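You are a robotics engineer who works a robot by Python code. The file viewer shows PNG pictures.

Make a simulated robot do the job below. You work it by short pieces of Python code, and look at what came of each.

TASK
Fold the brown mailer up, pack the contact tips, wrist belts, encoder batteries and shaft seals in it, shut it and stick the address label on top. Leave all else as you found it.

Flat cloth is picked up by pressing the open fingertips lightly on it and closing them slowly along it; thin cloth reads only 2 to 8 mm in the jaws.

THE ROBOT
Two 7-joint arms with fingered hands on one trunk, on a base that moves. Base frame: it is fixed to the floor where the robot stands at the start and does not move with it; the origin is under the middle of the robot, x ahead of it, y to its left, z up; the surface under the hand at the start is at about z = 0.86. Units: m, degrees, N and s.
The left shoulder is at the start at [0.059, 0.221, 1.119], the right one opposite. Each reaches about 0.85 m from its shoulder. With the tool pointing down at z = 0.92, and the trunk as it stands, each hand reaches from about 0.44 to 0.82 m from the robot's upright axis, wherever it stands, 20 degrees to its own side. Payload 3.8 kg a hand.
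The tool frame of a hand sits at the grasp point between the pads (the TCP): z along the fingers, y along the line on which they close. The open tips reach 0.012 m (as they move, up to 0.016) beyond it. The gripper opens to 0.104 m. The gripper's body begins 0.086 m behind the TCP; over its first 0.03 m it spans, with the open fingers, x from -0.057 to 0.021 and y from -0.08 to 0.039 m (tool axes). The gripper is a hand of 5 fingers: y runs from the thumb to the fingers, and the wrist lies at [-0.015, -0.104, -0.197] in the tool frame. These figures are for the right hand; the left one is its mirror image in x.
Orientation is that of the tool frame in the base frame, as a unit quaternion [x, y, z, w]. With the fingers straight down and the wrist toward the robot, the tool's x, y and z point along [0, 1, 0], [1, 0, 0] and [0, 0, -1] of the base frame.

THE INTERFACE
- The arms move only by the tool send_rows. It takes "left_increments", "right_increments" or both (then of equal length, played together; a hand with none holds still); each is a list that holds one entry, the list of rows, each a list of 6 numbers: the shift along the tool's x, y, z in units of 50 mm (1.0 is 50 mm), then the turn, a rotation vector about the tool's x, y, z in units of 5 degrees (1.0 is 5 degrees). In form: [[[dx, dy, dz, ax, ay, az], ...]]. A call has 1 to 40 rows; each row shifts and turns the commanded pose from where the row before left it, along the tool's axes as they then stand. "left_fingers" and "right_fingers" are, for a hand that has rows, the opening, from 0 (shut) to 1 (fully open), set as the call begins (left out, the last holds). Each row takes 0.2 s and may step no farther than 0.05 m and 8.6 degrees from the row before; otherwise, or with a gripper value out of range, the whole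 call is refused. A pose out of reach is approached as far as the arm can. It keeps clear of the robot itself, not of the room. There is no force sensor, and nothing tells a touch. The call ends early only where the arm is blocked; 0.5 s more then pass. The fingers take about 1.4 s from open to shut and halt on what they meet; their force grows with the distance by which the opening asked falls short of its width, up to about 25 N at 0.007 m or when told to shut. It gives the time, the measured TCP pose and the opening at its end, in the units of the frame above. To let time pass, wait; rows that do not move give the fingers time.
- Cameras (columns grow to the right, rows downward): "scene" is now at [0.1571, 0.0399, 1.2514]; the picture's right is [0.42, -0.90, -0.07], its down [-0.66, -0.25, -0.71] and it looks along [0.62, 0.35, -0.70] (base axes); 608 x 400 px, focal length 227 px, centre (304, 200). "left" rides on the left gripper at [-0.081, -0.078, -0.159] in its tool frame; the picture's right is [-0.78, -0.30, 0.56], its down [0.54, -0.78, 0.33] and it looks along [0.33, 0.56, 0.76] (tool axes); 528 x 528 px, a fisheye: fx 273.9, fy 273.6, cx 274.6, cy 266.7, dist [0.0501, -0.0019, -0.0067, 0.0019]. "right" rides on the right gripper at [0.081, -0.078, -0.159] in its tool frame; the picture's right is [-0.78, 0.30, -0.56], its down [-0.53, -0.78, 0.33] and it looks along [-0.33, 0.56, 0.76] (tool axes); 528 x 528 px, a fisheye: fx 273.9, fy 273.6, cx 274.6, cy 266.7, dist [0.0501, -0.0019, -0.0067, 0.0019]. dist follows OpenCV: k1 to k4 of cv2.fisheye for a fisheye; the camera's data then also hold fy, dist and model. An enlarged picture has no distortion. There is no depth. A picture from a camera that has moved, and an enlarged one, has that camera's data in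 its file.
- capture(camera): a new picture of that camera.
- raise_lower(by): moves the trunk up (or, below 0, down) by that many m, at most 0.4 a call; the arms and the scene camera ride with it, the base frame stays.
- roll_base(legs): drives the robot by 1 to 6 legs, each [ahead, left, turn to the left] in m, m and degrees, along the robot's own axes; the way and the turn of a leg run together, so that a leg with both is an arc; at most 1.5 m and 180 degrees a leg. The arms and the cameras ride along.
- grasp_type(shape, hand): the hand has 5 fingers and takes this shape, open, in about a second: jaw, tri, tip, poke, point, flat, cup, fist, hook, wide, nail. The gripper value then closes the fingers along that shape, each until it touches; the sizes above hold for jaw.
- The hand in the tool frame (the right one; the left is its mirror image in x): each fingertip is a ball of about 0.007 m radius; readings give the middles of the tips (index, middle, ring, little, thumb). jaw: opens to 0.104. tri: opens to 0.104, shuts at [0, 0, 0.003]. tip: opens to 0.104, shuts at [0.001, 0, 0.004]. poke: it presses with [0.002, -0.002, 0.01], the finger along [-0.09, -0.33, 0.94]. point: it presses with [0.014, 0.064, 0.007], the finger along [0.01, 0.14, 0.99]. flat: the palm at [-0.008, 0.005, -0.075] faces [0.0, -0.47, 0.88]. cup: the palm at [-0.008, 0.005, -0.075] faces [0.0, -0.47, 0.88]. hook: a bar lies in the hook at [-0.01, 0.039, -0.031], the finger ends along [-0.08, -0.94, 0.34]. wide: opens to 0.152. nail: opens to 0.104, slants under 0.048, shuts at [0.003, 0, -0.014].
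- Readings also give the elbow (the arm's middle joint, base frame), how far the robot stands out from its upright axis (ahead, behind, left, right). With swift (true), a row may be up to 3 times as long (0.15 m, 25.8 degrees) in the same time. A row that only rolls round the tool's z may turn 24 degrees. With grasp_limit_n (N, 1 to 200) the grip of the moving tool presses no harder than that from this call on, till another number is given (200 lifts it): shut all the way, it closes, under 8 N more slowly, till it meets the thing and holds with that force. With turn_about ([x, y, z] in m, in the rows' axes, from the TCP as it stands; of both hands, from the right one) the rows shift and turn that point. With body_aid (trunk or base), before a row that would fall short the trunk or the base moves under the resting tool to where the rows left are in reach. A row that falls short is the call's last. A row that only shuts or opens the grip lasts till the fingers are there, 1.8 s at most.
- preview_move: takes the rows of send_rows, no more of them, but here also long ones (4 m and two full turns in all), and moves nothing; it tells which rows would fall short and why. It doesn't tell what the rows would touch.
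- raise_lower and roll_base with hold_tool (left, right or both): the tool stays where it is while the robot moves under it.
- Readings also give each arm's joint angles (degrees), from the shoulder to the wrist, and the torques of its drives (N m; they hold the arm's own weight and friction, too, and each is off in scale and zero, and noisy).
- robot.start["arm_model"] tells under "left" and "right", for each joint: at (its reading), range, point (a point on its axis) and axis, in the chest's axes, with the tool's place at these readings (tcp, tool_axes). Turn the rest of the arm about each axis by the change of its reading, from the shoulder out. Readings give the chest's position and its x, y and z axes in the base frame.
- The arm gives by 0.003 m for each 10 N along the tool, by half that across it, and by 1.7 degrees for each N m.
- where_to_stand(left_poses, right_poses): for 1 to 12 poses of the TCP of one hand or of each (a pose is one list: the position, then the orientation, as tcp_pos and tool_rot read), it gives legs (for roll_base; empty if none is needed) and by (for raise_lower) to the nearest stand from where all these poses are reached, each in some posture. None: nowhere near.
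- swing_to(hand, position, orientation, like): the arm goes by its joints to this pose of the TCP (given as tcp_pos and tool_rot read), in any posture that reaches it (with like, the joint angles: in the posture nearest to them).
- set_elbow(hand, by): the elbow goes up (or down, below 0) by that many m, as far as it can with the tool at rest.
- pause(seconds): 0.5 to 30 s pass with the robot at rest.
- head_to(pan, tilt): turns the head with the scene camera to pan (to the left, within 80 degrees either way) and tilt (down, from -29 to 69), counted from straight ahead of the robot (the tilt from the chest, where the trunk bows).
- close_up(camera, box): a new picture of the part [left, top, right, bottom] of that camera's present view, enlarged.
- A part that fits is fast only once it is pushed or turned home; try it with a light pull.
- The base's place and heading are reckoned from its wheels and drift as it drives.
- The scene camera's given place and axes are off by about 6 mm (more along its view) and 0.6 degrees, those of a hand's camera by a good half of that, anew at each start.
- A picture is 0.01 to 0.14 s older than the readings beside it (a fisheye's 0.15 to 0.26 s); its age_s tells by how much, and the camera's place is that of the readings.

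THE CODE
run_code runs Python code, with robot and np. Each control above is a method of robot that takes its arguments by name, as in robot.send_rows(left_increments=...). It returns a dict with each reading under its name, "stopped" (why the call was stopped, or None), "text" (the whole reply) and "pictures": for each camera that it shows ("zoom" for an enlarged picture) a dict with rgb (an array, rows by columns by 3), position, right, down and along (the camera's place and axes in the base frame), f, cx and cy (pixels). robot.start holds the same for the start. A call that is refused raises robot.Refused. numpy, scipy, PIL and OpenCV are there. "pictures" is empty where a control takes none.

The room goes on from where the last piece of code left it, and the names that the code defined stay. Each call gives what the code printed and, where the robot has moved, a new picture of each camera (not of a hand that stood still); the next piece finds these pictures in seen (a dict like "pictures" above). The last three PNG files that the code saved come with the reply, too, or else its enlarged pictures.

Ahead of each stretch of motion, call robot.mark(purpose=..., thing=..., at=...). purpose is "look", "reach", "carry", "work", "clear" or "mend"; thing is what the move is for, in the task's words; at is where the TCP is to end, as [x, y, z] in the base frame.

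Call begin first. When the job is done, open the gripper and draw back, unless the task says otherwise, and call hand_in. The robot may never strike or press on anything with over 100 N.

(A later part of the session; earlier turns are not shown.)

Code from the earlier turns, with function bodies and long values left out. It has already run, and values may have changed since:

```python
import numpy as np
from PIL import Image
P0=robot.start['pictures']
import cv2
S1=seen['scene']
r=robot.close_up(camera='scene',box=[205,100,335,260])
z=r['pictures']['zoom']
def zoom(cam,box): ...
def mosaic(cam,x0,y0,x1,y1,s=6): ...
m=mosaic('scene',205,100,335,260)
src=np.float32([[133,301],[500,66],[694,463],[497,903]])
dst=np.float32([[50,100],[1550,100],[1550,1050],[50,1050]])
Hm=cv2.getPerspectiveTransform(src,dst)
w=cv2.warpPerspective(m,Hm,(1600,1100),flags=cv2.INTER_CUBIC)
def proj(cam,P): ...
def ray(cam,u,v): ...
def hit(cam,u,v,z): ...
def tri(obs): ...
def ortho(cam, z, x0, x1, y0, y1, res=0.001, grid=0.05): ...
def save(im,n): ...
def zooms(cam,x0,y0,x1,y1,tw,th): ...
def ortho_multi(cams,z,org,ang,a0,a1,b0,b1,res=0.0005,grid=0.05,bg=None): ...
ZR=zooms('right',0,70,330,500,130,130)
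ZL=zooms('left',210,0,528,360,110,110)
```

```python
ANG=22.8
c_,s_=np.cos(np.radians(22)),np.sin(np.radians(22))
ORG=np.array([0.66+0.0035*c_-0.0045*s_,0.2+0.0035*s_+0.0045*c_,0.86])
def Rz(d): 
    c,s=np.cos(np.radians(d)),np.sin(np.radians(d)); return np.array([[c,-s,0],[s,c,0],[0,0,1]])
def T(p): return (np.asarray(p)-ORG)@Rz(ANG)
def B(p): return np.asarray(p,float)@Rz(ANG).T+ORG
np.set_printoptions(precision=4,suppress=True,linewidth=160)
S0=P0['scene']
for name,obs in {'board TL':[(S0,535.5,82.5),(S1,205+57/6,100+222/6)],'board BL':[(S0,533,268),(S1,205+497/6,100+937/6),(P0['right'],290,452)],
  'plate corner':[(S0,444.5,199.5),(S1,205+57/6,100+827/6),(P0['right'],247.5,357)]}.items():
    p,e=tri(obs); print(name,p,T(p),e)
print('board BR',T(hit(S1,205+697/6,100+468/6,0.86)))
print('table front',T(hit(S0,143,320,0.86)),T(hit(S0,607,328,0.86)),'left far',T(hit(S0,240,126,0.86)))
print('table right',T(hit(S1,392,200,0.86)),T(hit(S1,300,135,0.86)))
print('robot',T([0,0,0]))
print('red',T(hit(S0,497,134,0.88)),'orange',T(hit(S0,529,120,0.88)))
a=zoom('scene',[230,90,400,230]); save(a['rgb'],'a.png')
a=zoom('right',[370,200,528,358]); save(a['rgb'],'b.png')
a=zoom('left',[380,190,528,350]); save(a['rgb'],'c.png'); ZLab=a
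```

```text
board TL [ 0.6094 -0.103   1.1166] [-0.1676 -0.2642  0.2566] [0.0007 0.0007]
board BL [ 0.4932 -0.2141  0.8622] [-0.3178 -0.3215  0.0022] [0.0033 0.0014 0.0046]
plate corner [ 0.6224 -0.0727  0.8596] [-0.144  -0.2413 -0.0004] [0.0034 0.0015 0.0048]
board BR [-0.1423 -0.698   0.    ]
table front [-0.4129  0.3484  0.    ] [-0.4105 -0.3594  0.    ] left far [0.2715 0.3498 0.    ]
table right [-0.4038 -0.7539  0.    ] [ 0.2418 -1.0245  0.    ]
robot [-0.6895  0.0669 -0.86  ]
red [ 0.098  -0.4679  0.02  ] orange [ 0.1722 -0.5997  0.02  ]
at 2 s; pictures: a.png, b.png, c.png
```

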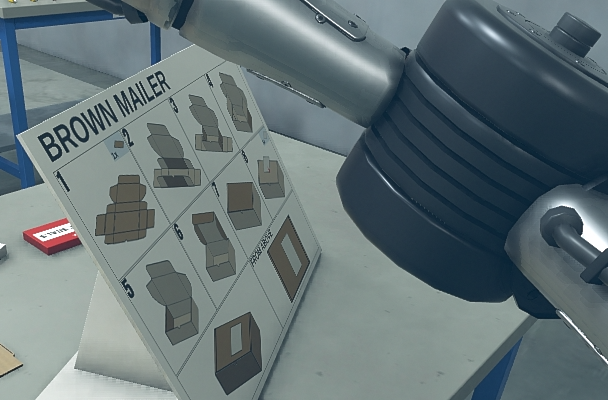

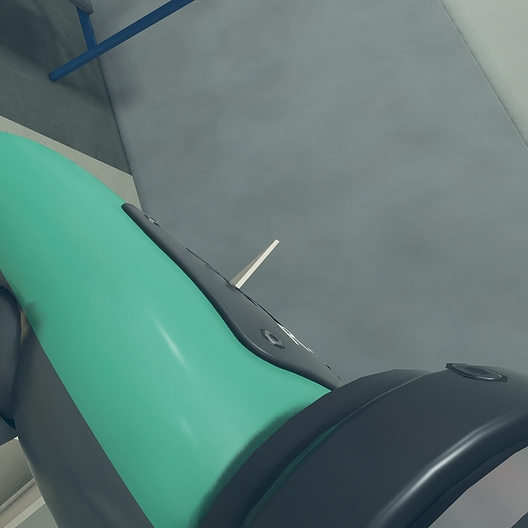

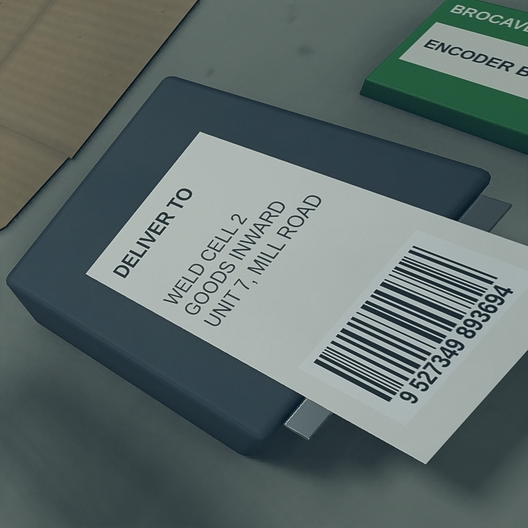

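```python
from scipy.spatial.transform import Rotation as Rot, Slerp
from scipy.optimize import least_squares
AM=robot.start['arm_model']
ST={}
def upd(r):
    for k,v in r.items():
        if k not in('pictures','text'): ST[k]=v
    return r
upd(robot.start)
def fk(side,q,full=False):
    m=AM[side]; R=np.eye(3); t=np.zeros(3); pts=[]
    for i in range(7):
        p=np.array(m['point'][i]); ax=np.array(m['axis'][i]); ax=ax/np.linalg.norm(ax)
        pts.append(R@p+t)
        Ri=Rot.from_rotvec(ax*np.radians(q[i]-m['at'][i])).as_matrix()
        t=R@(p-Ri@p)+t; R=R@Ri
    P=R@np.array(m['tcp'])+t; A=R@np.array(m['tool_axes']).T
    return (P,A,np.array(pts)) if full else (P,A)
def chest(): return np.array(ST['chest position']),np.array(ST['chest axes']).T
for s in('left','right'):
    cp,cR=chest(); P,A,pts=fk(s,ST[s+'_joint angles'],True); print(cp+cR@P,'\n',cR@A,'\n',cp+pts@cR.T)
    print('in tool',(pts-P)@A)
r=robot.preview_move(right_increments=[[[0,0,3,0,0,0]]]); print(r['text']); print(r.keys())
print(robot.capture(camera='scene').keys())
```

```text
[0.3541 0.3944 1.0595] 
 [[ 0.0012  1.     -0.0008]
 [ 1.     -0.0012 -0.0001]
 [-0.0001 -0.0008 -1.    ]] 
 [[0.06   0.1515 1.1195]
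 [0.06   0.2206 1.1195]
 [0.0592 0.2952 1.0738]
 [0.077  0.4813 0.9859]
 [0.1412 0.4762 1.0737]
 [0.2498 0.4095 1.2568]
 [0.2828 0.4095 1.2129]]
in tool [[-0.2432 -0.2938 -0.0598]
 [-0.1741 -0.2939 -0.0598]
 [-0.0995 -0.2947 -0.0141]
 [ 0.0866 -0.2772  0.0739]
 [ 0.0816 -0.213  -0.014 ]
 [ 0.015  -0.1045 -0.1972]
 [ 0.0151 -0.0714 -0.1533]]
[0.5884 0.0364 1.1169] 
 [[-0.0006  1.      0.0006]
 [ 1.      0.0007  0.0006]
 [ 0.0006  0.0006 -1.    ]] 
 [[ 0.06   -0.1526  1.1196]
 [ 0.06   -0.2216  1.1196]
 [ 0.1443 -0.2382  1.1373]
 [ 0.344  -0.2491  1.1886]
 [ 0.4069 -0.1709  1.231 ]
 [ 0.4838  0.0213  1.3141]
 [ 0.517   0.0213  1.2702]]
in tool [[-0.1887 -0.5284 -0.0031]
 [-0.2577 -0.5285 -0.0032]
 [-0.2743 -0.4442 -0.0209]
 [-0.2854 -0.2445 -0.072 ]
 [-0.2071 -0.1815 -0.1144]
 [-0.015  -0.1045 -0.1972]
 [-0.015  -0.0713 -0.1534]]
every row is in reach
right fingertips at the last pose, as now bent (base frame): [[0.646, 0.043, 0.964], [0.647, 0.026, 0.963], [0.647, 0.009, 0.967], [0.645, -0.006, 0.986], [0.529, 0.037, 0.965]]
dict_keys(['stopped', 'text', 'every row is in reach', 'right fingertips at the last pose, as now bent (base frame)', 'pictures'])
dict_keys(['stopped', 'text', 'taken', 'pictures'])
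at 2 s; pictures: scene
```

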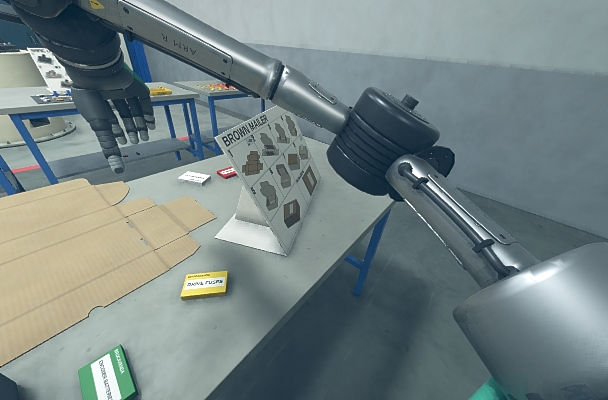

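```python
robot.mark(purpose='look',thing='room for the base at the table',at=[0.587,0.036,1.117])
r=upd(robot.head_to(pan=20,tilt=62))
```

```text
at 3 s; pictures: scene
```

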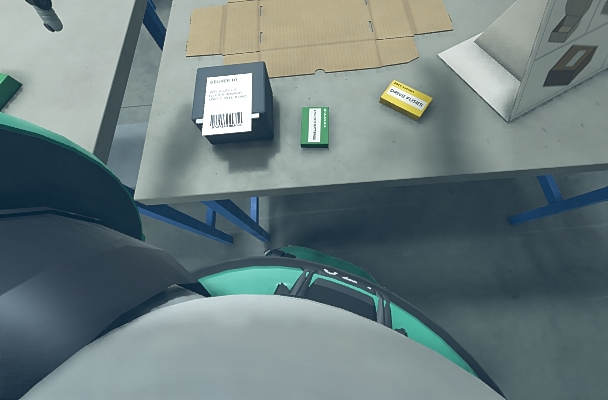

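```python
S2=seen['scene']; print({a:b for a,b in S2.items() if a!='rgb'})
print('leg foot',T(hit(S2,268,240,0)),'other leg',T(hit(S2,232,243,0)),'right leg',T(hit(S2,509,222,0)))
for z in (0.2,0.3,0.5,0.7,0.9): print(z,hit(S2,320,249,z),hit(S2,330,264,z))
a=zoom('scene',[130,180,430,330]); save(a['rgb'],'a.png')
a=zoom('scene',[170,50,350,160]); save(a['rgb'],'b.png'); ZS2=a
```

```text
{'position': array([0.1307, 0.0229, 1.2184]), 'right': array([ 0.3352, -0.9403, -0.0585]), 'down': array([-0.8989, -0.3006, -0.3187]), 'along': array([ 0.2821,  0.1594, -0.946 ]), 'f': 227.4, 'cx': 304.0, 'cy': 200.0, 'age_s': 0.033}
leg foot [-0.3584  0.2926 -0.86  ] other leg [-0.362   0.4897 -0.86  ] right leg [-0.3466 -0.9733 -0.86  ]
0.2 [0.2426 0.0514 0.2   ] [ 0.1966 -0.0091  0.2   ]
0.3 [0.2317 0.0486 0.3   ] [ 0.1901 -0.0059  0.3   ]
0.5 [0.2097 0.043  0.5   ] [0.1772 0.0004 0.5   ]
0.7 [0.1877 0.0374 0.7   ] [0.1642 0.0066 0.7   ]
0.9 [0.1657 0.0318 0.9   ] [0.1513 0.0129 0.9   ]
at 3 s; pictures: a.png, b.png
```

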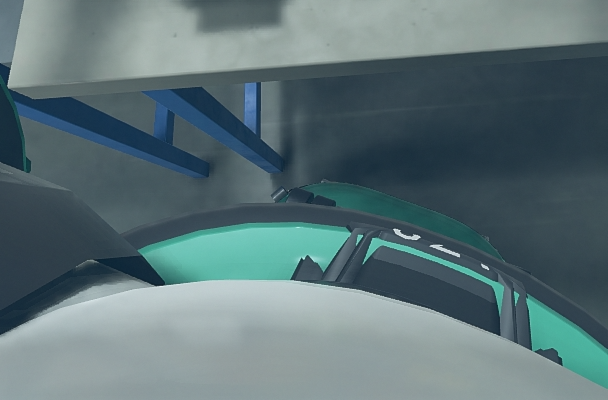

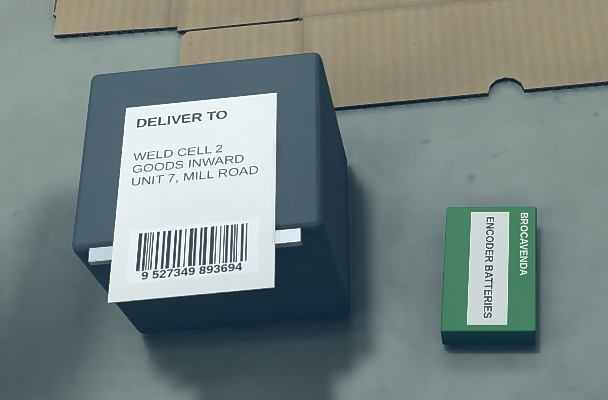

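```python
Zl=ZLab
p,e=tri([(ZS2,126,107),(Zl,86,275)]); print('label TL',T(p),e)
p,e=tri([(ZS2,276.5,93),(Zl,200,132)]); print('label TR',T(p),e)
p,e=tri([(ZS2,108,302),(Zl,427,464)]); print('label BL',T(p),e)
p,e=tri([(ZS2,90,78),(Zl,7,282)]); print('printer far left',T(p),e)
p,e=tri([(ZS2,319,54),(Zl,168,77)]); print('printer far right',T(p),e)
p,e=tri([(ZS2,321,226),(Zl,490,175)]); print('printer near right',T(p),e)
R0=np.array([[0,1,0],[1,0,0],[0,0,-1.]]).T
def ori(yaw=0,pitch=0,roll=0):
    # in table frame. yaw: left +; pitch: + tips swing forward (+tool y); roll: about the heading, + tips swing left
    return Rz(yaw)@Rot.from_euler('x',roll,degrees=True).as_matrix()@Rot.from_euler('y',-pitch,degrees=True).as_matrix()@R0
def ik(side,P,A,q0,cp,cR,w=0.0005,qp=None):
    m=AM[side]; lo=np.array(m['range'])[:,0]+2; hi=np.array(m['range'])[:,1]-2
    Pc=cR.T@(P-cp); Ac=cR.T@A; qp=np.array(q0 if qp is None else qp)
    def f(q):
        p,a=fk(side,q); return np.r_[(p-Pc)*10,Rot.from_matrix(a@Ac.T).as_rotvec(),(q-qp)*w*0.1]
    s=least_squares(f,np.clip(q0,lo+.1,hi-.1),bounds=(lo,hi),max_nfev=60)
    return s.x,np.linalg.norm(s.fun[:3])/10,np.degrees(np.linalg.norm(s.fun[3:6]))
BTL=np.array([-0.168,-0.264,0.257]);BBL=np.array([-0.318,-0.321,0]);BBR=np.array([-0.142,-0.698,0])
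uu,vv=np.meshgrid(np.linspace(0,1,30),np.linspace(0,1,20))
BOARD=BBL+uu.reshape(-1,1)*(BBR-BBL)+vv.reshape(-1,1)*(BTL-BBL)
def armpts(side,q,cp,cR):
    P,A,pts=fk(side,q,True); pts=cp+pts@cR.T; P=cp+cR@P; A=cR@A
    sg=1 if side=='right' else -1
    out=[];rad=[]
    for i,j,r in((1,3,0.05),(3,5,0.045),(5,6,0.05)):
        for t in np.linspace(0,1,10): out.append(pts[i]*(1-t)+pts[j]*t); rad.append(r)
    out.append(pts[3]); rad.append(0.07)
    for pt,r in(([-0.015,-0.045,-0.12],0.045),([-0.015,-0.01,-0.08],0.045),([0.081,-0.078,-0.159],0.035)):
        out.append(P+A@(np.array(pt)*[sg,1,1])); rad.append(r)
    return np.array(out),np.array(rad),pts
def clear(side,q,cp,cR):
    o,r,pts=armpts(side,q,cp,cR)
    d=np.linalg.norm(o[:,None]-BOARD[None],axis=2).min(1)-r
    return d.min(),(o[:,2]-r).min(),pts[3]
def stand(a,b,h=0,dz=0):
    return np.array([a,b,0])+Rz(h)@np.array([0.0213,0,1.1262-0.86+dz]), Rz(h)@np.array(robot.start['chest axes']).T
def survey(side,P,A,cp,cR,n=14):
    rng=np.random.default_rng(0); m=np.array(AM[side]['range']); res=[]
    for i in range(n):
        q0=rng.uniform(m[:,0],m[:,1]) if i else np.array(ST[side+'_joint angles'])
        q,e,ea=ik(side,np.array(P),A,q0,cp,cR)
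        if e<0.002 and ea<1: res.append((q,)+clear(side,q,cp,cR))
    return res
cp,cR=stand(-0.64,0.03)
for side,P,o in(('right',[-0.15,-0.03,0.015],(0,25)),('right',[-0.03,-0.03,0.07],(0,25)),('left',[0.0,0.2,0.01],(-20,0)),('left',[0.12,0.19,0.01],(-60,25)),('right',[0.12,-0.19,0.01],(60,25)),('right',[0.0,-0.28,0.01],(80,25))):
    print(side,P,o)
    for q,d,zmin,el in survey(side,P,ori(*o),cp,cR,8): print('  ',np.round(q),round(d,3),round(zmin,3),el)
```

```text
label TL [-0.2354  0.1968  0.0749] [0.0013 0.0013]
label TR [-0.235   0.1212  0.0754] [0.0022 0.0022]
label BL [-0.3497  0.1947  0.0763] [0.0011 0.0011]
printer far left [-0.21    0.2183  0.0722] [0.0022 0.0022]
printer far right [-0.2081  0.101   0.0723] [0.0022 0.0022]
printer near right [-0.3152  0.0998  0.0732] [0.0017 0.0017]
right [-0.15, -0.03, 0.015] (0, 25)
   [ 113.   35. -123.  131. -162.   82.  -64.] 0.096 0.038 [-0.3286 -0.338   0.2999]
   [  25.   23.  -43.  131.  162.   82. -132.] 0.104 -0.072 [-0.489  -0.2889 -0.002 ]
   [ 113.   35. -123.  131. -162.   82.  -64.] 0.096 0.038 [-0.3286 -0.338   0.2998]
right [-0.03, -0.03, 0.07] (0, 25)
   [ 105.   37. -105.  111. -155.   70.  -87.] 0.061 0.093 [-0.3289 -0.3431  0.2749]
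   [ 136.   19. -139.  110.   36.  -54.  122.] 0.114 0.093 [-0.3383 -0.2695  0.4072]
   [  85.   38.  -83.  111. -162.   75. -101.] 0.045 0.093 [-0.3384 -0.3473  0.1993]
left [0.0, 0.2, 0.01] (-20, 0)
   [ 53.  25. -26.  87.  37. -80.   5.] 0.394 0.01 [-0.3754  0.3621  0.0804]
   [  47.    6.   -6.   87. -162.   88.  169.] 0.394 -0.023 [-0.3793  0.2784  0.0468]
   [ -59.  141.   51.   87.  -92.   33. -147.] 0.394 0.045 [-0.3485  0.4177  0.3298]
   [  76.   44.  -65.   87. -120.   62. -159.] 0.394 0.045 [-0.3648  0.4335  0.1776]
left [0.12, 0.19, 0.01] (-60, 25)
right [0.12, -0.19, 0.01] (60, 25)
right [0.0, -0.28, 0.01] (80, 25)
at 3 s; pictures: none, as the robot has not moved
```

```python
im=cv2.resize(S0['rgb'][360:400,240:360],None,fx=8,fy=8,interpolation=cv2.INTER_CUBIC)
im2=cv2.resize(S2['rgb'][230:270,240:360],None,fx=8,fy=8,interpolation=cv2.INTER_CUBIC)
save(np.vstack([im,im2]),'a.png')
for z in (0.1,0.2,0.3,0.5,0.7,0.8,0.9): print(z,proj(S0,hit(S2,267,252,z)),proj(S0,hit(S2,290,245.5,z)),proj(S1,hit(S2,378,283,z)))
def quat(A): return Rot.from_matrix(Rz(ANG)@A).as_quat()
def pose(P,A): return [float(x) for x in np.r_[B(P),quat(A)]]
r=robot.where_to_stand(left_poses=[pose([0.12,0.19,0.01],ori(-60,25))],right_poses=[pose([-0.15,-0.03,0.015],ori(0,25))]); print(r['text'])
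r=robot.where_to_stand(left_poses=[pose([0.2,0.19,0.01],ori(0,0))],right_poses=[pose([0.2,-0.1,0.015],ori(0,0))]); print(r['text'])
```

```text
0.1 [267.4818 390.7181] [296.5038 384.1032] [323.0416 474.5386]
0.2 [267.6494 391.8215] [296.6671 385.1976] [321.6269 477.5489]
0.3 [267.8535 393.1648] [296.8659 386.5301] [319.8918 481.2406]
0.5 [268.4317 396.9716] [297.4292 390.3062] [314.8986 491.8648]
0.7 [269.4551 403.7093] [298.4262 396.9897] [305.7745 511.2783]
0.8 [270.3326 409.4872] [299.2812 402.7211] [297.6437 528.5783]
0.9 [271.7595 418.8815] [300.6714 412.0399] [283.777  558.0828]
legs: [[0.15, 0.0, 0.0]]
by: 0.0
legs: [[0.225, -0.075, 0.0], [0.0, 0.0, 30.0]]
by: 0.0
at 3 s; pictures: scene, a.png
```

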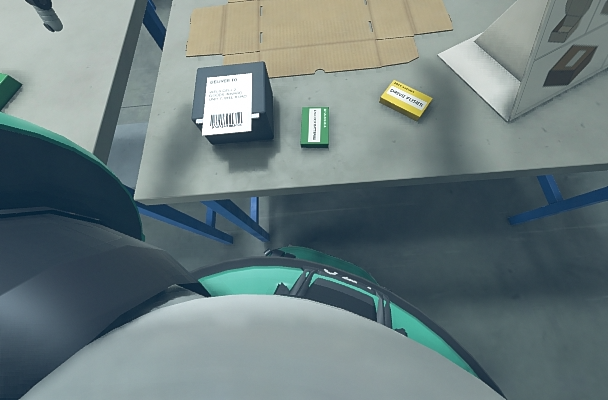

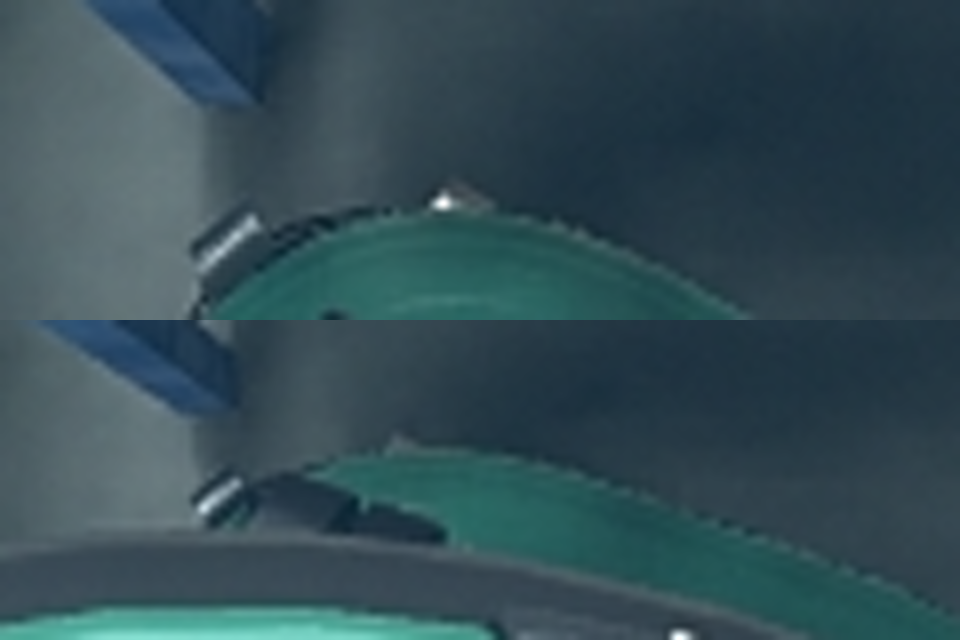

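```python
tgt=B([-0.645,0.06,0]); x,y,h=ST['robot x, y, heading']
d=Rz(-h)@(tgt-np.array([x,y,0.86])); print(d)
# an arc leg: chord is turned by half the turn
turn=ANG-h; dd=Rz(-turn/2)@d
robot.mark(purpose='reach',thing='brown mailer',at=[float(v) for v in B([-0.06,0.1,0.257])])
r=upd(robot.roll_base(legs=[[float(dd[0]),float(dd[1]),float(turn)]])); print(r['text'])
r=upd(robot.head_to(pan=-5,tilt=36))
print(T([*ST['robot x, y, heading'][:2],0.86]))
```

```text
[0.0441 0.0137 0.    ]
clock: 5.4
left_tcp_pos: [0.2233, 0.5127, 1.0583]
left_tool_rot: [0.559, 0.829, 0.0, 0.0]
left_finger_gap: 0.1038
left_shape: jaw
left_fingertips: [[-0.0056, 0.0578, 0.0026], [0.0105, 0.0588, 0.004], [0.0275, 0.06, -0.0004], [0.043, 0.0564, -0.0185], [0.0008, -0.0584, 0.002]]
left_joint angles: [8.9, 58.5, 49.4, 133.4, 76.2, -111.3, 18.7]
left_joint torques: [4.21, 13.29, 3.66, 0.7, -0.36, 0.65, 0.0]
left_elbow: [-0.0668, 0.4873, 0.9894]
right_tcp_pos: [0.5743, 0.2686, 1.1172]
right_tool_rot: [0.558, 0.83, 0.0, -0.001]
right_finger_gap: 0.1037
right_shape: jaw
right_fingertips: [[0.0063, 0.0583, 0.003], [-0.0113, 0.0582, 0.0037], [-0.0275, 0.0591, 0.0], [-0.0424, 0.0571, -0.0191], [0.0002, -0.0587, 0.0021]]
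right_joint angles: [111.8, 10.9, -72.4, 75.8, -117.0, 95.1, -120.1]
right_joint torques: [15.8, -0.81, 7.15, -0.69, -0.45, -0.32, -0.01]
right_elbow: [0.454, -0.0863, 1.1909]
trunk travel left (down, up): [-0.2, 0.256]
robot x, y, heading: [0.0411, 0.0142, 22.2]
stands out: [0.664, 0.376, 0.553, 0.348]
chest position: [0.0635, 0.0202, 1.127]
chest axes: [[0.9125, 0.3712, -0.1719], [-0.3768, 0.9263, 0.0001], [0.1593, 0.0647, 0.9851]]
head pan, tilt: [19.9, 62.1]
[-0.6461  0.064   0.    ]
at 7 s; pictures: scene, right, left
```

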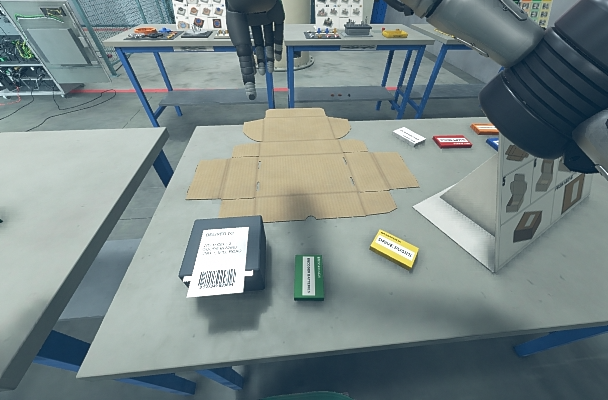

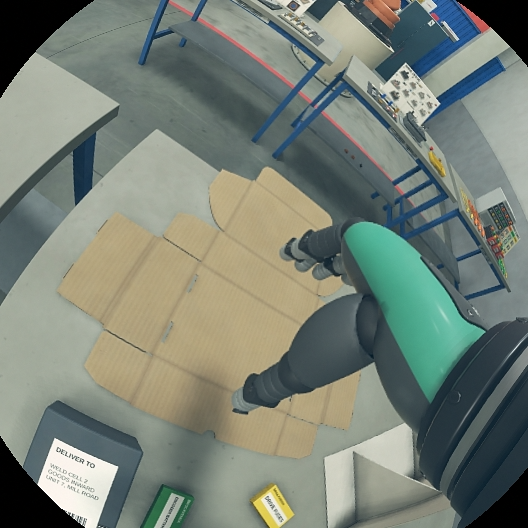

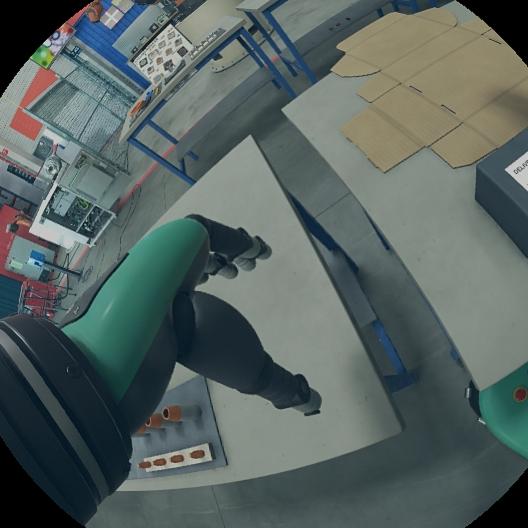

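```python
C1=dict(seen)
robot.mark(purpose='reach',thing='front wall of the brown mailer',at=[float(v) for v in B([-0.19,0.0,0.08])])
r=upd(robot.grasp_type(shape='nail',hand='right')); print(ST['right_fingertips'],ST['right_finger_gap'])
def view(cam,P,half,scale=None):
    c=robot.capture(camera=cam)['pictures'][cam]
    u,v=proj(c,B(P)); W,H=(608,400) if cam=='scene' else (528,528)
    hw=half*W/H
    x0=int(np.clip(u-hw,0,W-2*hw)); y0=int(np.clip(v-half,0,H-2*half))
    return zoom(cam,[x0,y0,int(x0+2*hw),int(y0+2*half)])
ZR=zooms('right',40,160,390,480,130,130)
save(ortho_multi(ZR,0.86,ORG,ANG,-0.25,0.3,-0.35,0.35,res=0.0005),'oR.png')
a=zoom('right',[190,200,390,440]); save(a['rgb'],'a.png')
a=zoom('scene',[200,20,320,110]); save(a['rgb'],'b.png')
```

```text
[[0.0008, 0.0577, 0.003], [-0.0088, -0.0036, -0.0464], [-0.0247, -0.0076, -0.0525], [-0.0376, -0.0093, -0.0565], [0.0002, -0.0587, 0.0021]] 0.1032
40 400 530 is not a number from 0 to 528
160 400 530 is not a number from 0 to 528
280 400 530 is not a number from 0 to 528
at 8 s; pictures: scene, oR.png, a.png, b.png
```

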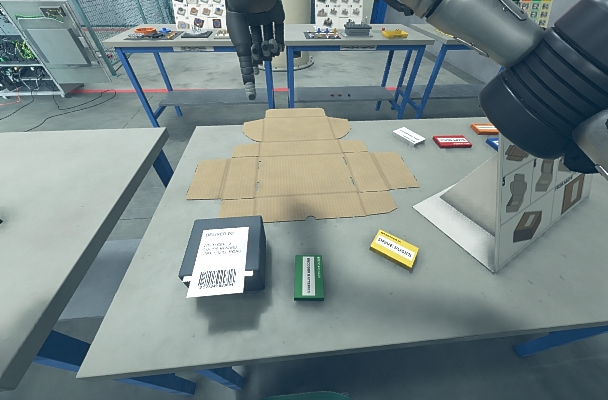

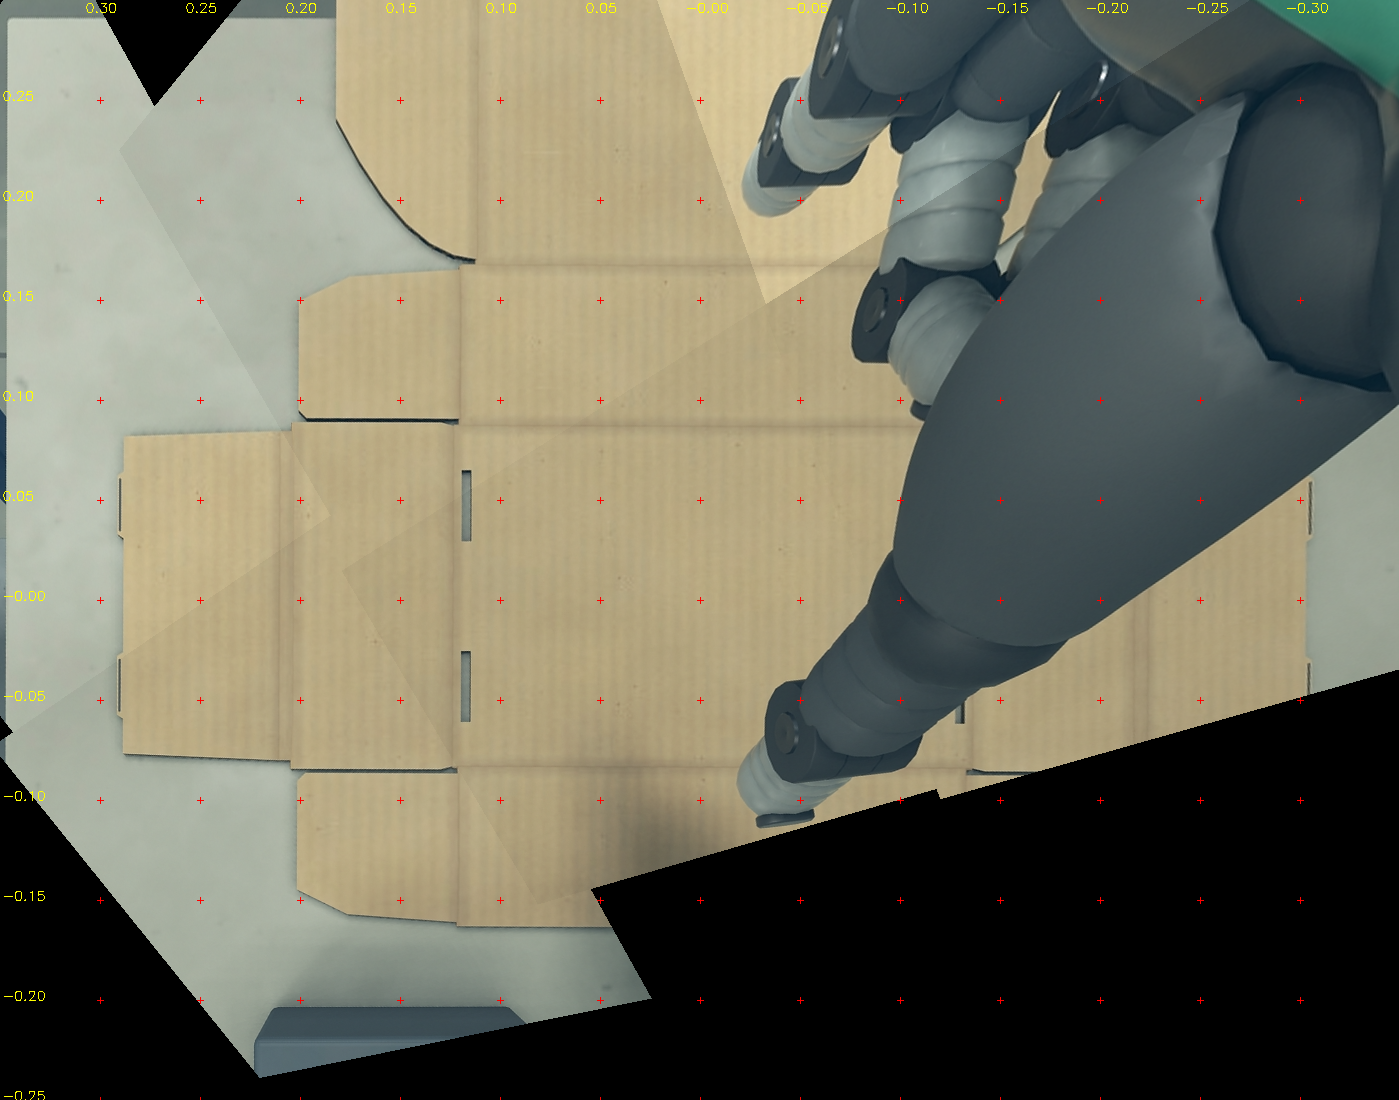

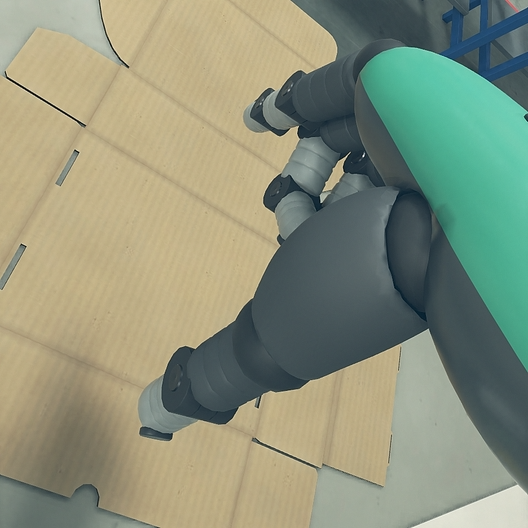

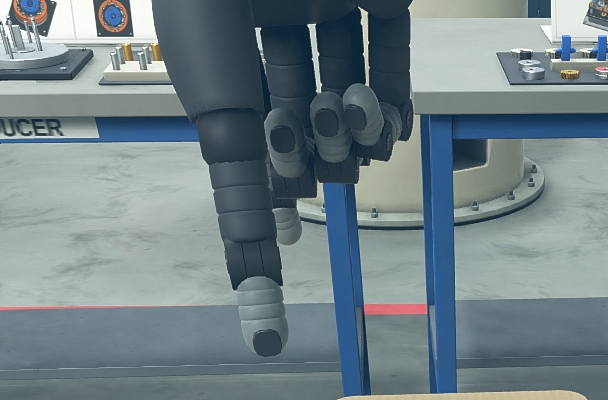

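```python
from scipy.interpolate import PchipInterpolator
def meas(side):
    return T(ST[side+'_tcp_pos']), Rz(-ANG)@Rot.from_quat(ST[side+'_tool_rot']).as_matrix()
CMD={s:meas(s) for s in('left','right')}
def sync(*sides):
    for s in sides or('left','right'): CMD[s]=meas(s)
def chestT(): 
    cp,cR=chest(); return T(cp),Rz(-ANG)@cR
def sample(side,keys,n=None,v=0.035,w=6.5,ease=True):
    ks=[CMD[side]]+[(np.array(p,float),A if A is not None else None) for p,A in keys]
    for i in range(1,len(ks)):
        if ks[i][1] is None: ks[i]=(ks[i][0],ks[i-1][1])
    Ps=np.array([k[0] for k in ks]); Rs=Rot.from_matrix([k[1] for k in ks])
    seg=[max(np.linalg.norm(Ps[i+1]-Ps[i])/v,np.degrees((Rs[i+1]*Rs[i].inv()).magnitude())/w,1e-3) for i in range(len(ks)-1)]
    t=np.r_[0,np.cumsum(seg)]
    if n is None: n=max(1,int(np.ceil(t[-1]*(1.12 if ease else 1))))
    u=np.linspace(0,1,n+1)[1:]
    if ease and n>3: u=u-0.25*np.sin(2*np.pi*u)/(2*np.pi)
    tt=np.clip(u*t[-1],0,t[-1])
    Pi=PchipInterpolator(t,Ps)(tt) if len(ks)>2 else Ps[0]+np.outer(tt/t[-1],Ps[1]-Ps[0])
    Ri=Slerp(t,Rs)(tt).as_matrix()
    return list(zip(Pi,Ri))
def torows(start,path):
    p,A=start; rows=[]
    for P,R in path:
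        rows.append([float(x) for x in np.r_[A.T@(P-p)/0.05,np.degrees(Rot.from_matrix(A.T@R).as_rotvec())/5]]); p,A=P,R
    return rows
def mk(L=None,R=None,n=None,**kw):
    ks={s:k for s,k in(('left',L),('right',R)) if k is not None}
    if n is None: n=max(len(sample(s,k,**kw)) for s,k in ks.items())
    return {s:sample(s,k,n=n,**kw) for s,k in ks.items()}
def ypr(A):
    M=A@R0.T; z,x,y=Rot.from_matrix(M).as_euler('ZXY',degrees=True); return np.round([z,-y,x],1)
def status():
    for s in('left','right'):
        p,A=meas(s); print(s,ST[s+'_shape'],'p',p,'ypr',ypr(A),'err mm',np.round((p-CMD[s][0])*1000,1),'deg',round(np.degrees(Rot.from_matrix(A@CMD[s][1].T).magnitude()),1),'gap',ST[s+'_finger_gap'],'q',ST[s+'_joint angles'],'elb',np.round(T(ST[s+'_elbow']),3))
def tips(s):
    p,A=meas(s); return p+np.array(ST[s+'_fingertips'])@A.T
def check(paths,verbose=True):
    cp,cR=chestT(); q={s:np.array(ST[s+'_joint angles']) for s in('left','right')}
    n=len(next(iter(paths.values()))); worst={s:[9,9,0,0] for s in paths}; dmin=9
    for i in range(n):
        for s in paths:
            q[s],e,ea=ik(s,paths[s][i][0],paths[s][i][1],q[s],cp,cR)
            d,zm,el=clear(s,q[s],cp,cR); w=worst[s]; worst[s]=[min(w[0],d),min(w[1],zm),max(w[2],e),max(w[3],ea)]
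        ol,rl,_=armpts('left',q['left'],cp,cR); orr,rr,_=armpts('right',q['right'],cp,cR)
        dmin=min(dmin,(np.linalg.norm(ol[:,None]-orr[None],axis=2)-rl[:,None]-rr[None]).min())
    for s in paths: print(s,'rows',n,'board,zmin,err,aerr',np.round(worst[s],3),'q end',np.round(q[s]))
    print('arm-arm',round(dmin,3))
    if n<=40:
        try: print(robot.preview_move(**{s+'_increments':[torows(CMD[s],paths[s])] for s in paths})['text'].split('\n')[0:3])
        except Exception as e: print('preview',e)
def run(paths,lf=None,rf=None,quiet=False,**kw):
    n=len(next(iter(paths.values())))
    for i in range(0,n,40):
        a={s+'_increments':[torows(CMD[s],paths[s][i:i+40])] for s in paths}
        if lf is not None: a['left_fingers']=float(lf)
        if rf is not None: a['right_fingers']=float(rf)
        r=upd(robot.send_rows(**a,**kw))
        for s in paths: CMD[s]=paths[s][i:i+40][-1]
        if r['stopped']:
            print('STOPPED',r['stopped']); status(); sync(*paths); raise RuntimeError('stopped')
    if not quiet: status()
    return r
def go(L=None,R=None,lf=None,rf=None,n=None,v=0.035,w=6.5,ease=True,quiet=False,**kw):
    return run(mk(L,R,n=n,v=v,w=w,ease=ease),lf,rf,quiet,**kw)
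def mark(purpose,thing,P): robot.mark(purpose=purpose,thing=thing,at=[float(x) for x in B(P)])
status()
p=mk(L=[([-0.12,0.28,0.16],ori(-25,0)),([0.02,0.07,0.04],ori(-45,0))],R=[([-0.15,-0.02,0.14],ori(0,15)),([-0.175,-0.06,0.05],ori(0,25))])
check(p)
```

```text
left jaw p [-0.2849  0.4532  0.1982] ypr [-0.8  0.1 -0.1] err mm [0. 0. 0.] deg 0.0 gap 0.1038 q [8.9, 58.5, 49.4, 133.4, 76.2, -111.3, 18.7] elb [-0.562  0.542  0.129]
right nail p [-0.056   0.0923  0.2572] ypr [-0.6 -0.1  0.1] err mm [0. 0. 0.] deg 0.0 gap 0.1032 q [111.8, 10.8, -72.4, 75.8, -117.0, 95.2, -120.1] elb [-0.304 -0.189  0.331]
left rows 17 board,zmin,err,aerr [ 0.347  0.068  0.032 17.535] q end [-64. 145.  59.  90.  84. -16.  23.]
right rows 17 board,zmin,err,aerr [0.08  0.073 0.    0.035] q end [ 124.   49. -130.  142. -162.   77.  -68.]
arm-arm 0.077
['every row is in reach', 'left fingertips at the last pose, as now bent (base frame): [[0.704, 0.25, 0.897], [0.711, 0.266, 0.896], [0.718, 0.281, 0.9], [0.721, 0.296, 0.919], [0.597, 0.3, 0.898]]', 'right fingertips at the last pose, as now bent (base frame): [[0.573, 0.104, 0.932], [0.507, 0.065, 0.95], [0.507, 0.048, 0.954], [0.508, 0.036, 0.958], [0.475, 0.062, 0.883]]']
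at 8 s; pictures: scene
```

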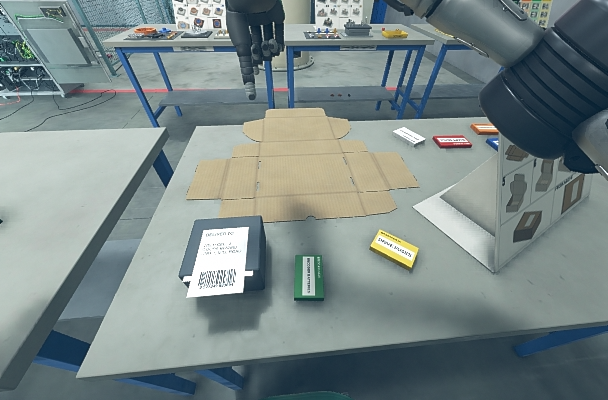

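```python
def jac(side,q):
    m=AM[side]; R=np.eye(3); t=np.zeros(3); ps=[]; axs=[]
    for i in range(7):
        p=np.array(m['point'][i]); ax=np.array(m['axis'][i]); ax=ax/np.linalg.norm(ax)
        ps.append(R@p+t); axs.append(R@ax)
        Ri=Rot.from_rotvec(ax*np.radians(q[i]-m['at'][i])).as_matrix(); t=R@(p-Ri@p)+t; R=R@Ri
    P=R@np.array(m['tcp'])+t; A=R@np.array(m['tool_axes']).T
    J=np.array([np.r_[np.cross(a,P-p),0.2*a] for p,a in zip(ps,axs)]).T
    return P,A,J
ik_ls=ik
def ik(side,P,A,q0,cp,cR,iters=40):
    rg=np.array(AM[side]['range']); lo=rg[:,0]+1; hi=rg[:,1]-1
    Pc=cR.T@(P-cp); Ac=cR.T@A; q=np.array(q0,float)
    for it in range(iters):
        p,a,J=jac(side,q); e=np.r_[Pc-p,0.2*Rot.from_matrix(Ac@a.T).as_rotvec()]
        if np.linalg.norm(e)<1e-4: break
        w=np.ones(7)
        for _ in range(2):
            Jw=J*w; dq=w*(Jw.T@np.linalg.solve(Jw@Jw.T+1e-4*np.eye(6),e))
            w=np.where(((q<lo+6)&(dq<0))|((q>hi-6)&(dq>0)),0.05,w)
        dq=np.degrees(dq); dq*=min(1,8/np.abs(dq).max()); q=np.clip(q+dq,lo,hi)
    return q,np.linalg.norm(e[:3]),np.degrees(np.linalg.norm(e[3:])/0.2)
p=mk(L=[([-0.12,0.28,0.16],ori(-25,0)),([0.02,0.07,0.035],ori(-45,0))],R=[([-0.14,-0.02,0.14],ori(0,12)),([-0.165,-0.06,0.04],ori(0,20))])
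check(p)
mark('reach','front wall of the brown mailer',[-0.165,-0.06,0.04])
r=run(p,lf=0.4,rf=0.4)
print(ST['right_fingertips'],ST['left_fingertips']); print(tips('right')); print(tips('left'))
```

```text
left rows 17 board,zmin,err,aerr [ 0.346  0.068  0.082 10.045] q end [-65. 146.  66.  78. 102. -33.   5.]
right rows 17 board,zmin,err,aerr [0.08  0.067 0.    0.022] q end [ 107.   55. -112.  138. -158.   77.  -82.]
arm-arm 0.075
['every row is in reach', 'left fingertips at the last pose, as now bent (base frame): [[0.704, 0.25, 0.892], [0.711, 0.266, 0.891], [0.718, 0.281, 0.895], [0.721, 0.296, 0.914], [0.597, 0.3, 0.894]]', 'right fingertips at the last pose, as now bent (base frame): [[0.584, 0.108, 0.917], [0.519, 0.071, 0.942], [0.52, 0.054, 0.946], [0.521, 0.041, 0.95], [0.482, 0.065, 0.878]]']
left jaw p [0.0198 0.0735 0.0353] ypr [-44.8  -0.3   0.2] err mm [-0.2  3.5  0.3] deg 0.4 gap 0.0425 q [73.8, 13.2, -47.1, 65.4, 55.0, -71.7, -8.7] elb [-0.31   0.328  0.15 ]
right nail p [-0.1668 -0.0599  0.0402] ypr [ 0.  19.7 -0.2] err mm [-1.8  0.1  0.2] deg 0.3 gap 0.0417 q [84.9, 57.8, -90.3, 138.3, -161.7, 80.4, -93.4] elb [-0.414 -0.393  0.21 ]
[[0.0001, 0.028, -0.0142], [-0.0092, -0.0041, -0.0474], [-0.0257, -0.0071, -0.0549], [-0.037, -0.0076, -0.0626], [0.0016, -0.0284, -0.0152]] [[-0.0058, 0.0283, 0.0039], [0.0105, 0.0279, 0.0047], [0.0268, 0.0273, -0.0003], [0.0426, 0.0306, -0.0122], [0.0005, -0.0289, 0.0033]]
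[[-0.1453 -0.0598  0.063 ]
 [-0.1867 -0.069   0.0835]
 [-0.192  -0.0855  0.0896]
 [-0.1951 -0.0968  0.0967]
 [-0.1987 -0.0583  0.0449]]
[[ 0.0357  0.0495  0.0312]
 [ 0.047   0.0613  0.0305]
 [ 0.058   0.0733  0.0356]
 [ 0.0715  0.0821  0.0475]
 [-0.0004  0.0942  0.0321]]
at 12 s; pictures: scene, right, left
```

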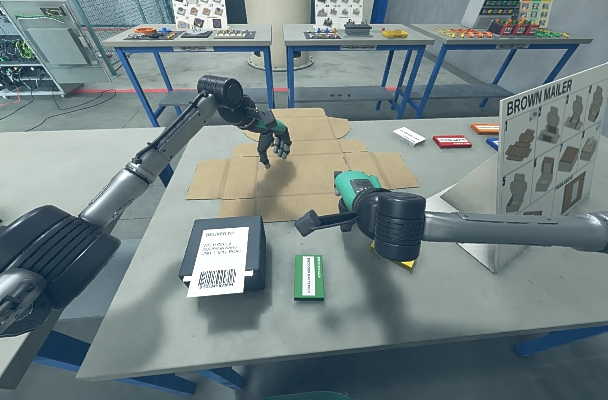

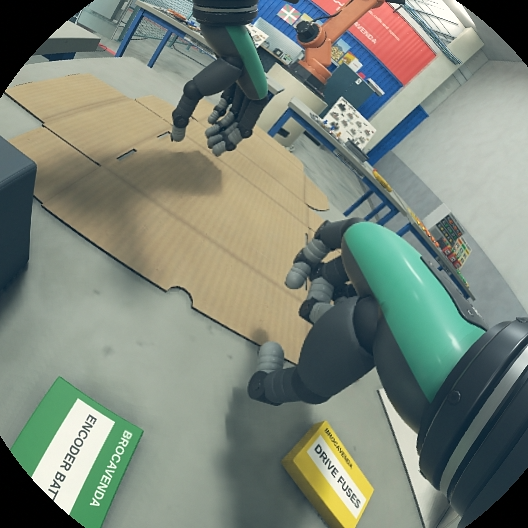

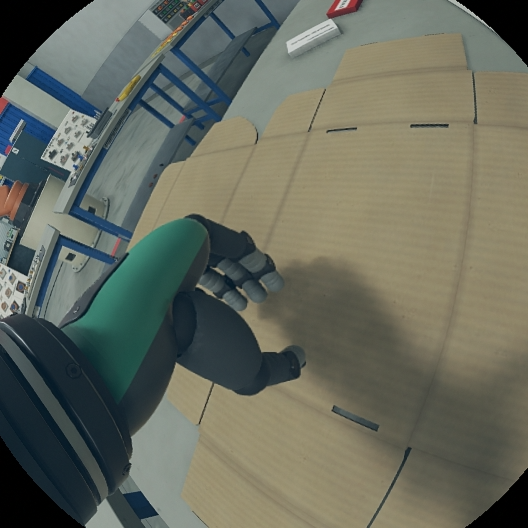

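```python
C2=dict(seen)
a=zoom('right',[230,320,320,410]); A1=a
def draw(c,pts,col=(255,0,0)):
    im=c['rgb'].copy() if isinstance(c,dict) else c
    for u,v in proj(c,B(np.atleast_2d(pts))): cv2.drawMarker(im,(int(u),int(v)),col,cv2.MARKER_CROSS,9,1)
    return im
save(cv2.resize(draw(a,tips('right')),None,fx=2,fy=2),'a.png')
a=zoom('right',[150,250,250,350]); save(cv2.resize(a['rgb'],None,fx=2,fy=2),'b.png')
a=zoom('right',[260,210,360,310]); save(cv2.resize(draw(a,tips('right')),None,fx=2,fy=2),'c.png')
```

```text
at 12 s; pictures: a.png, b.png, c.png
```

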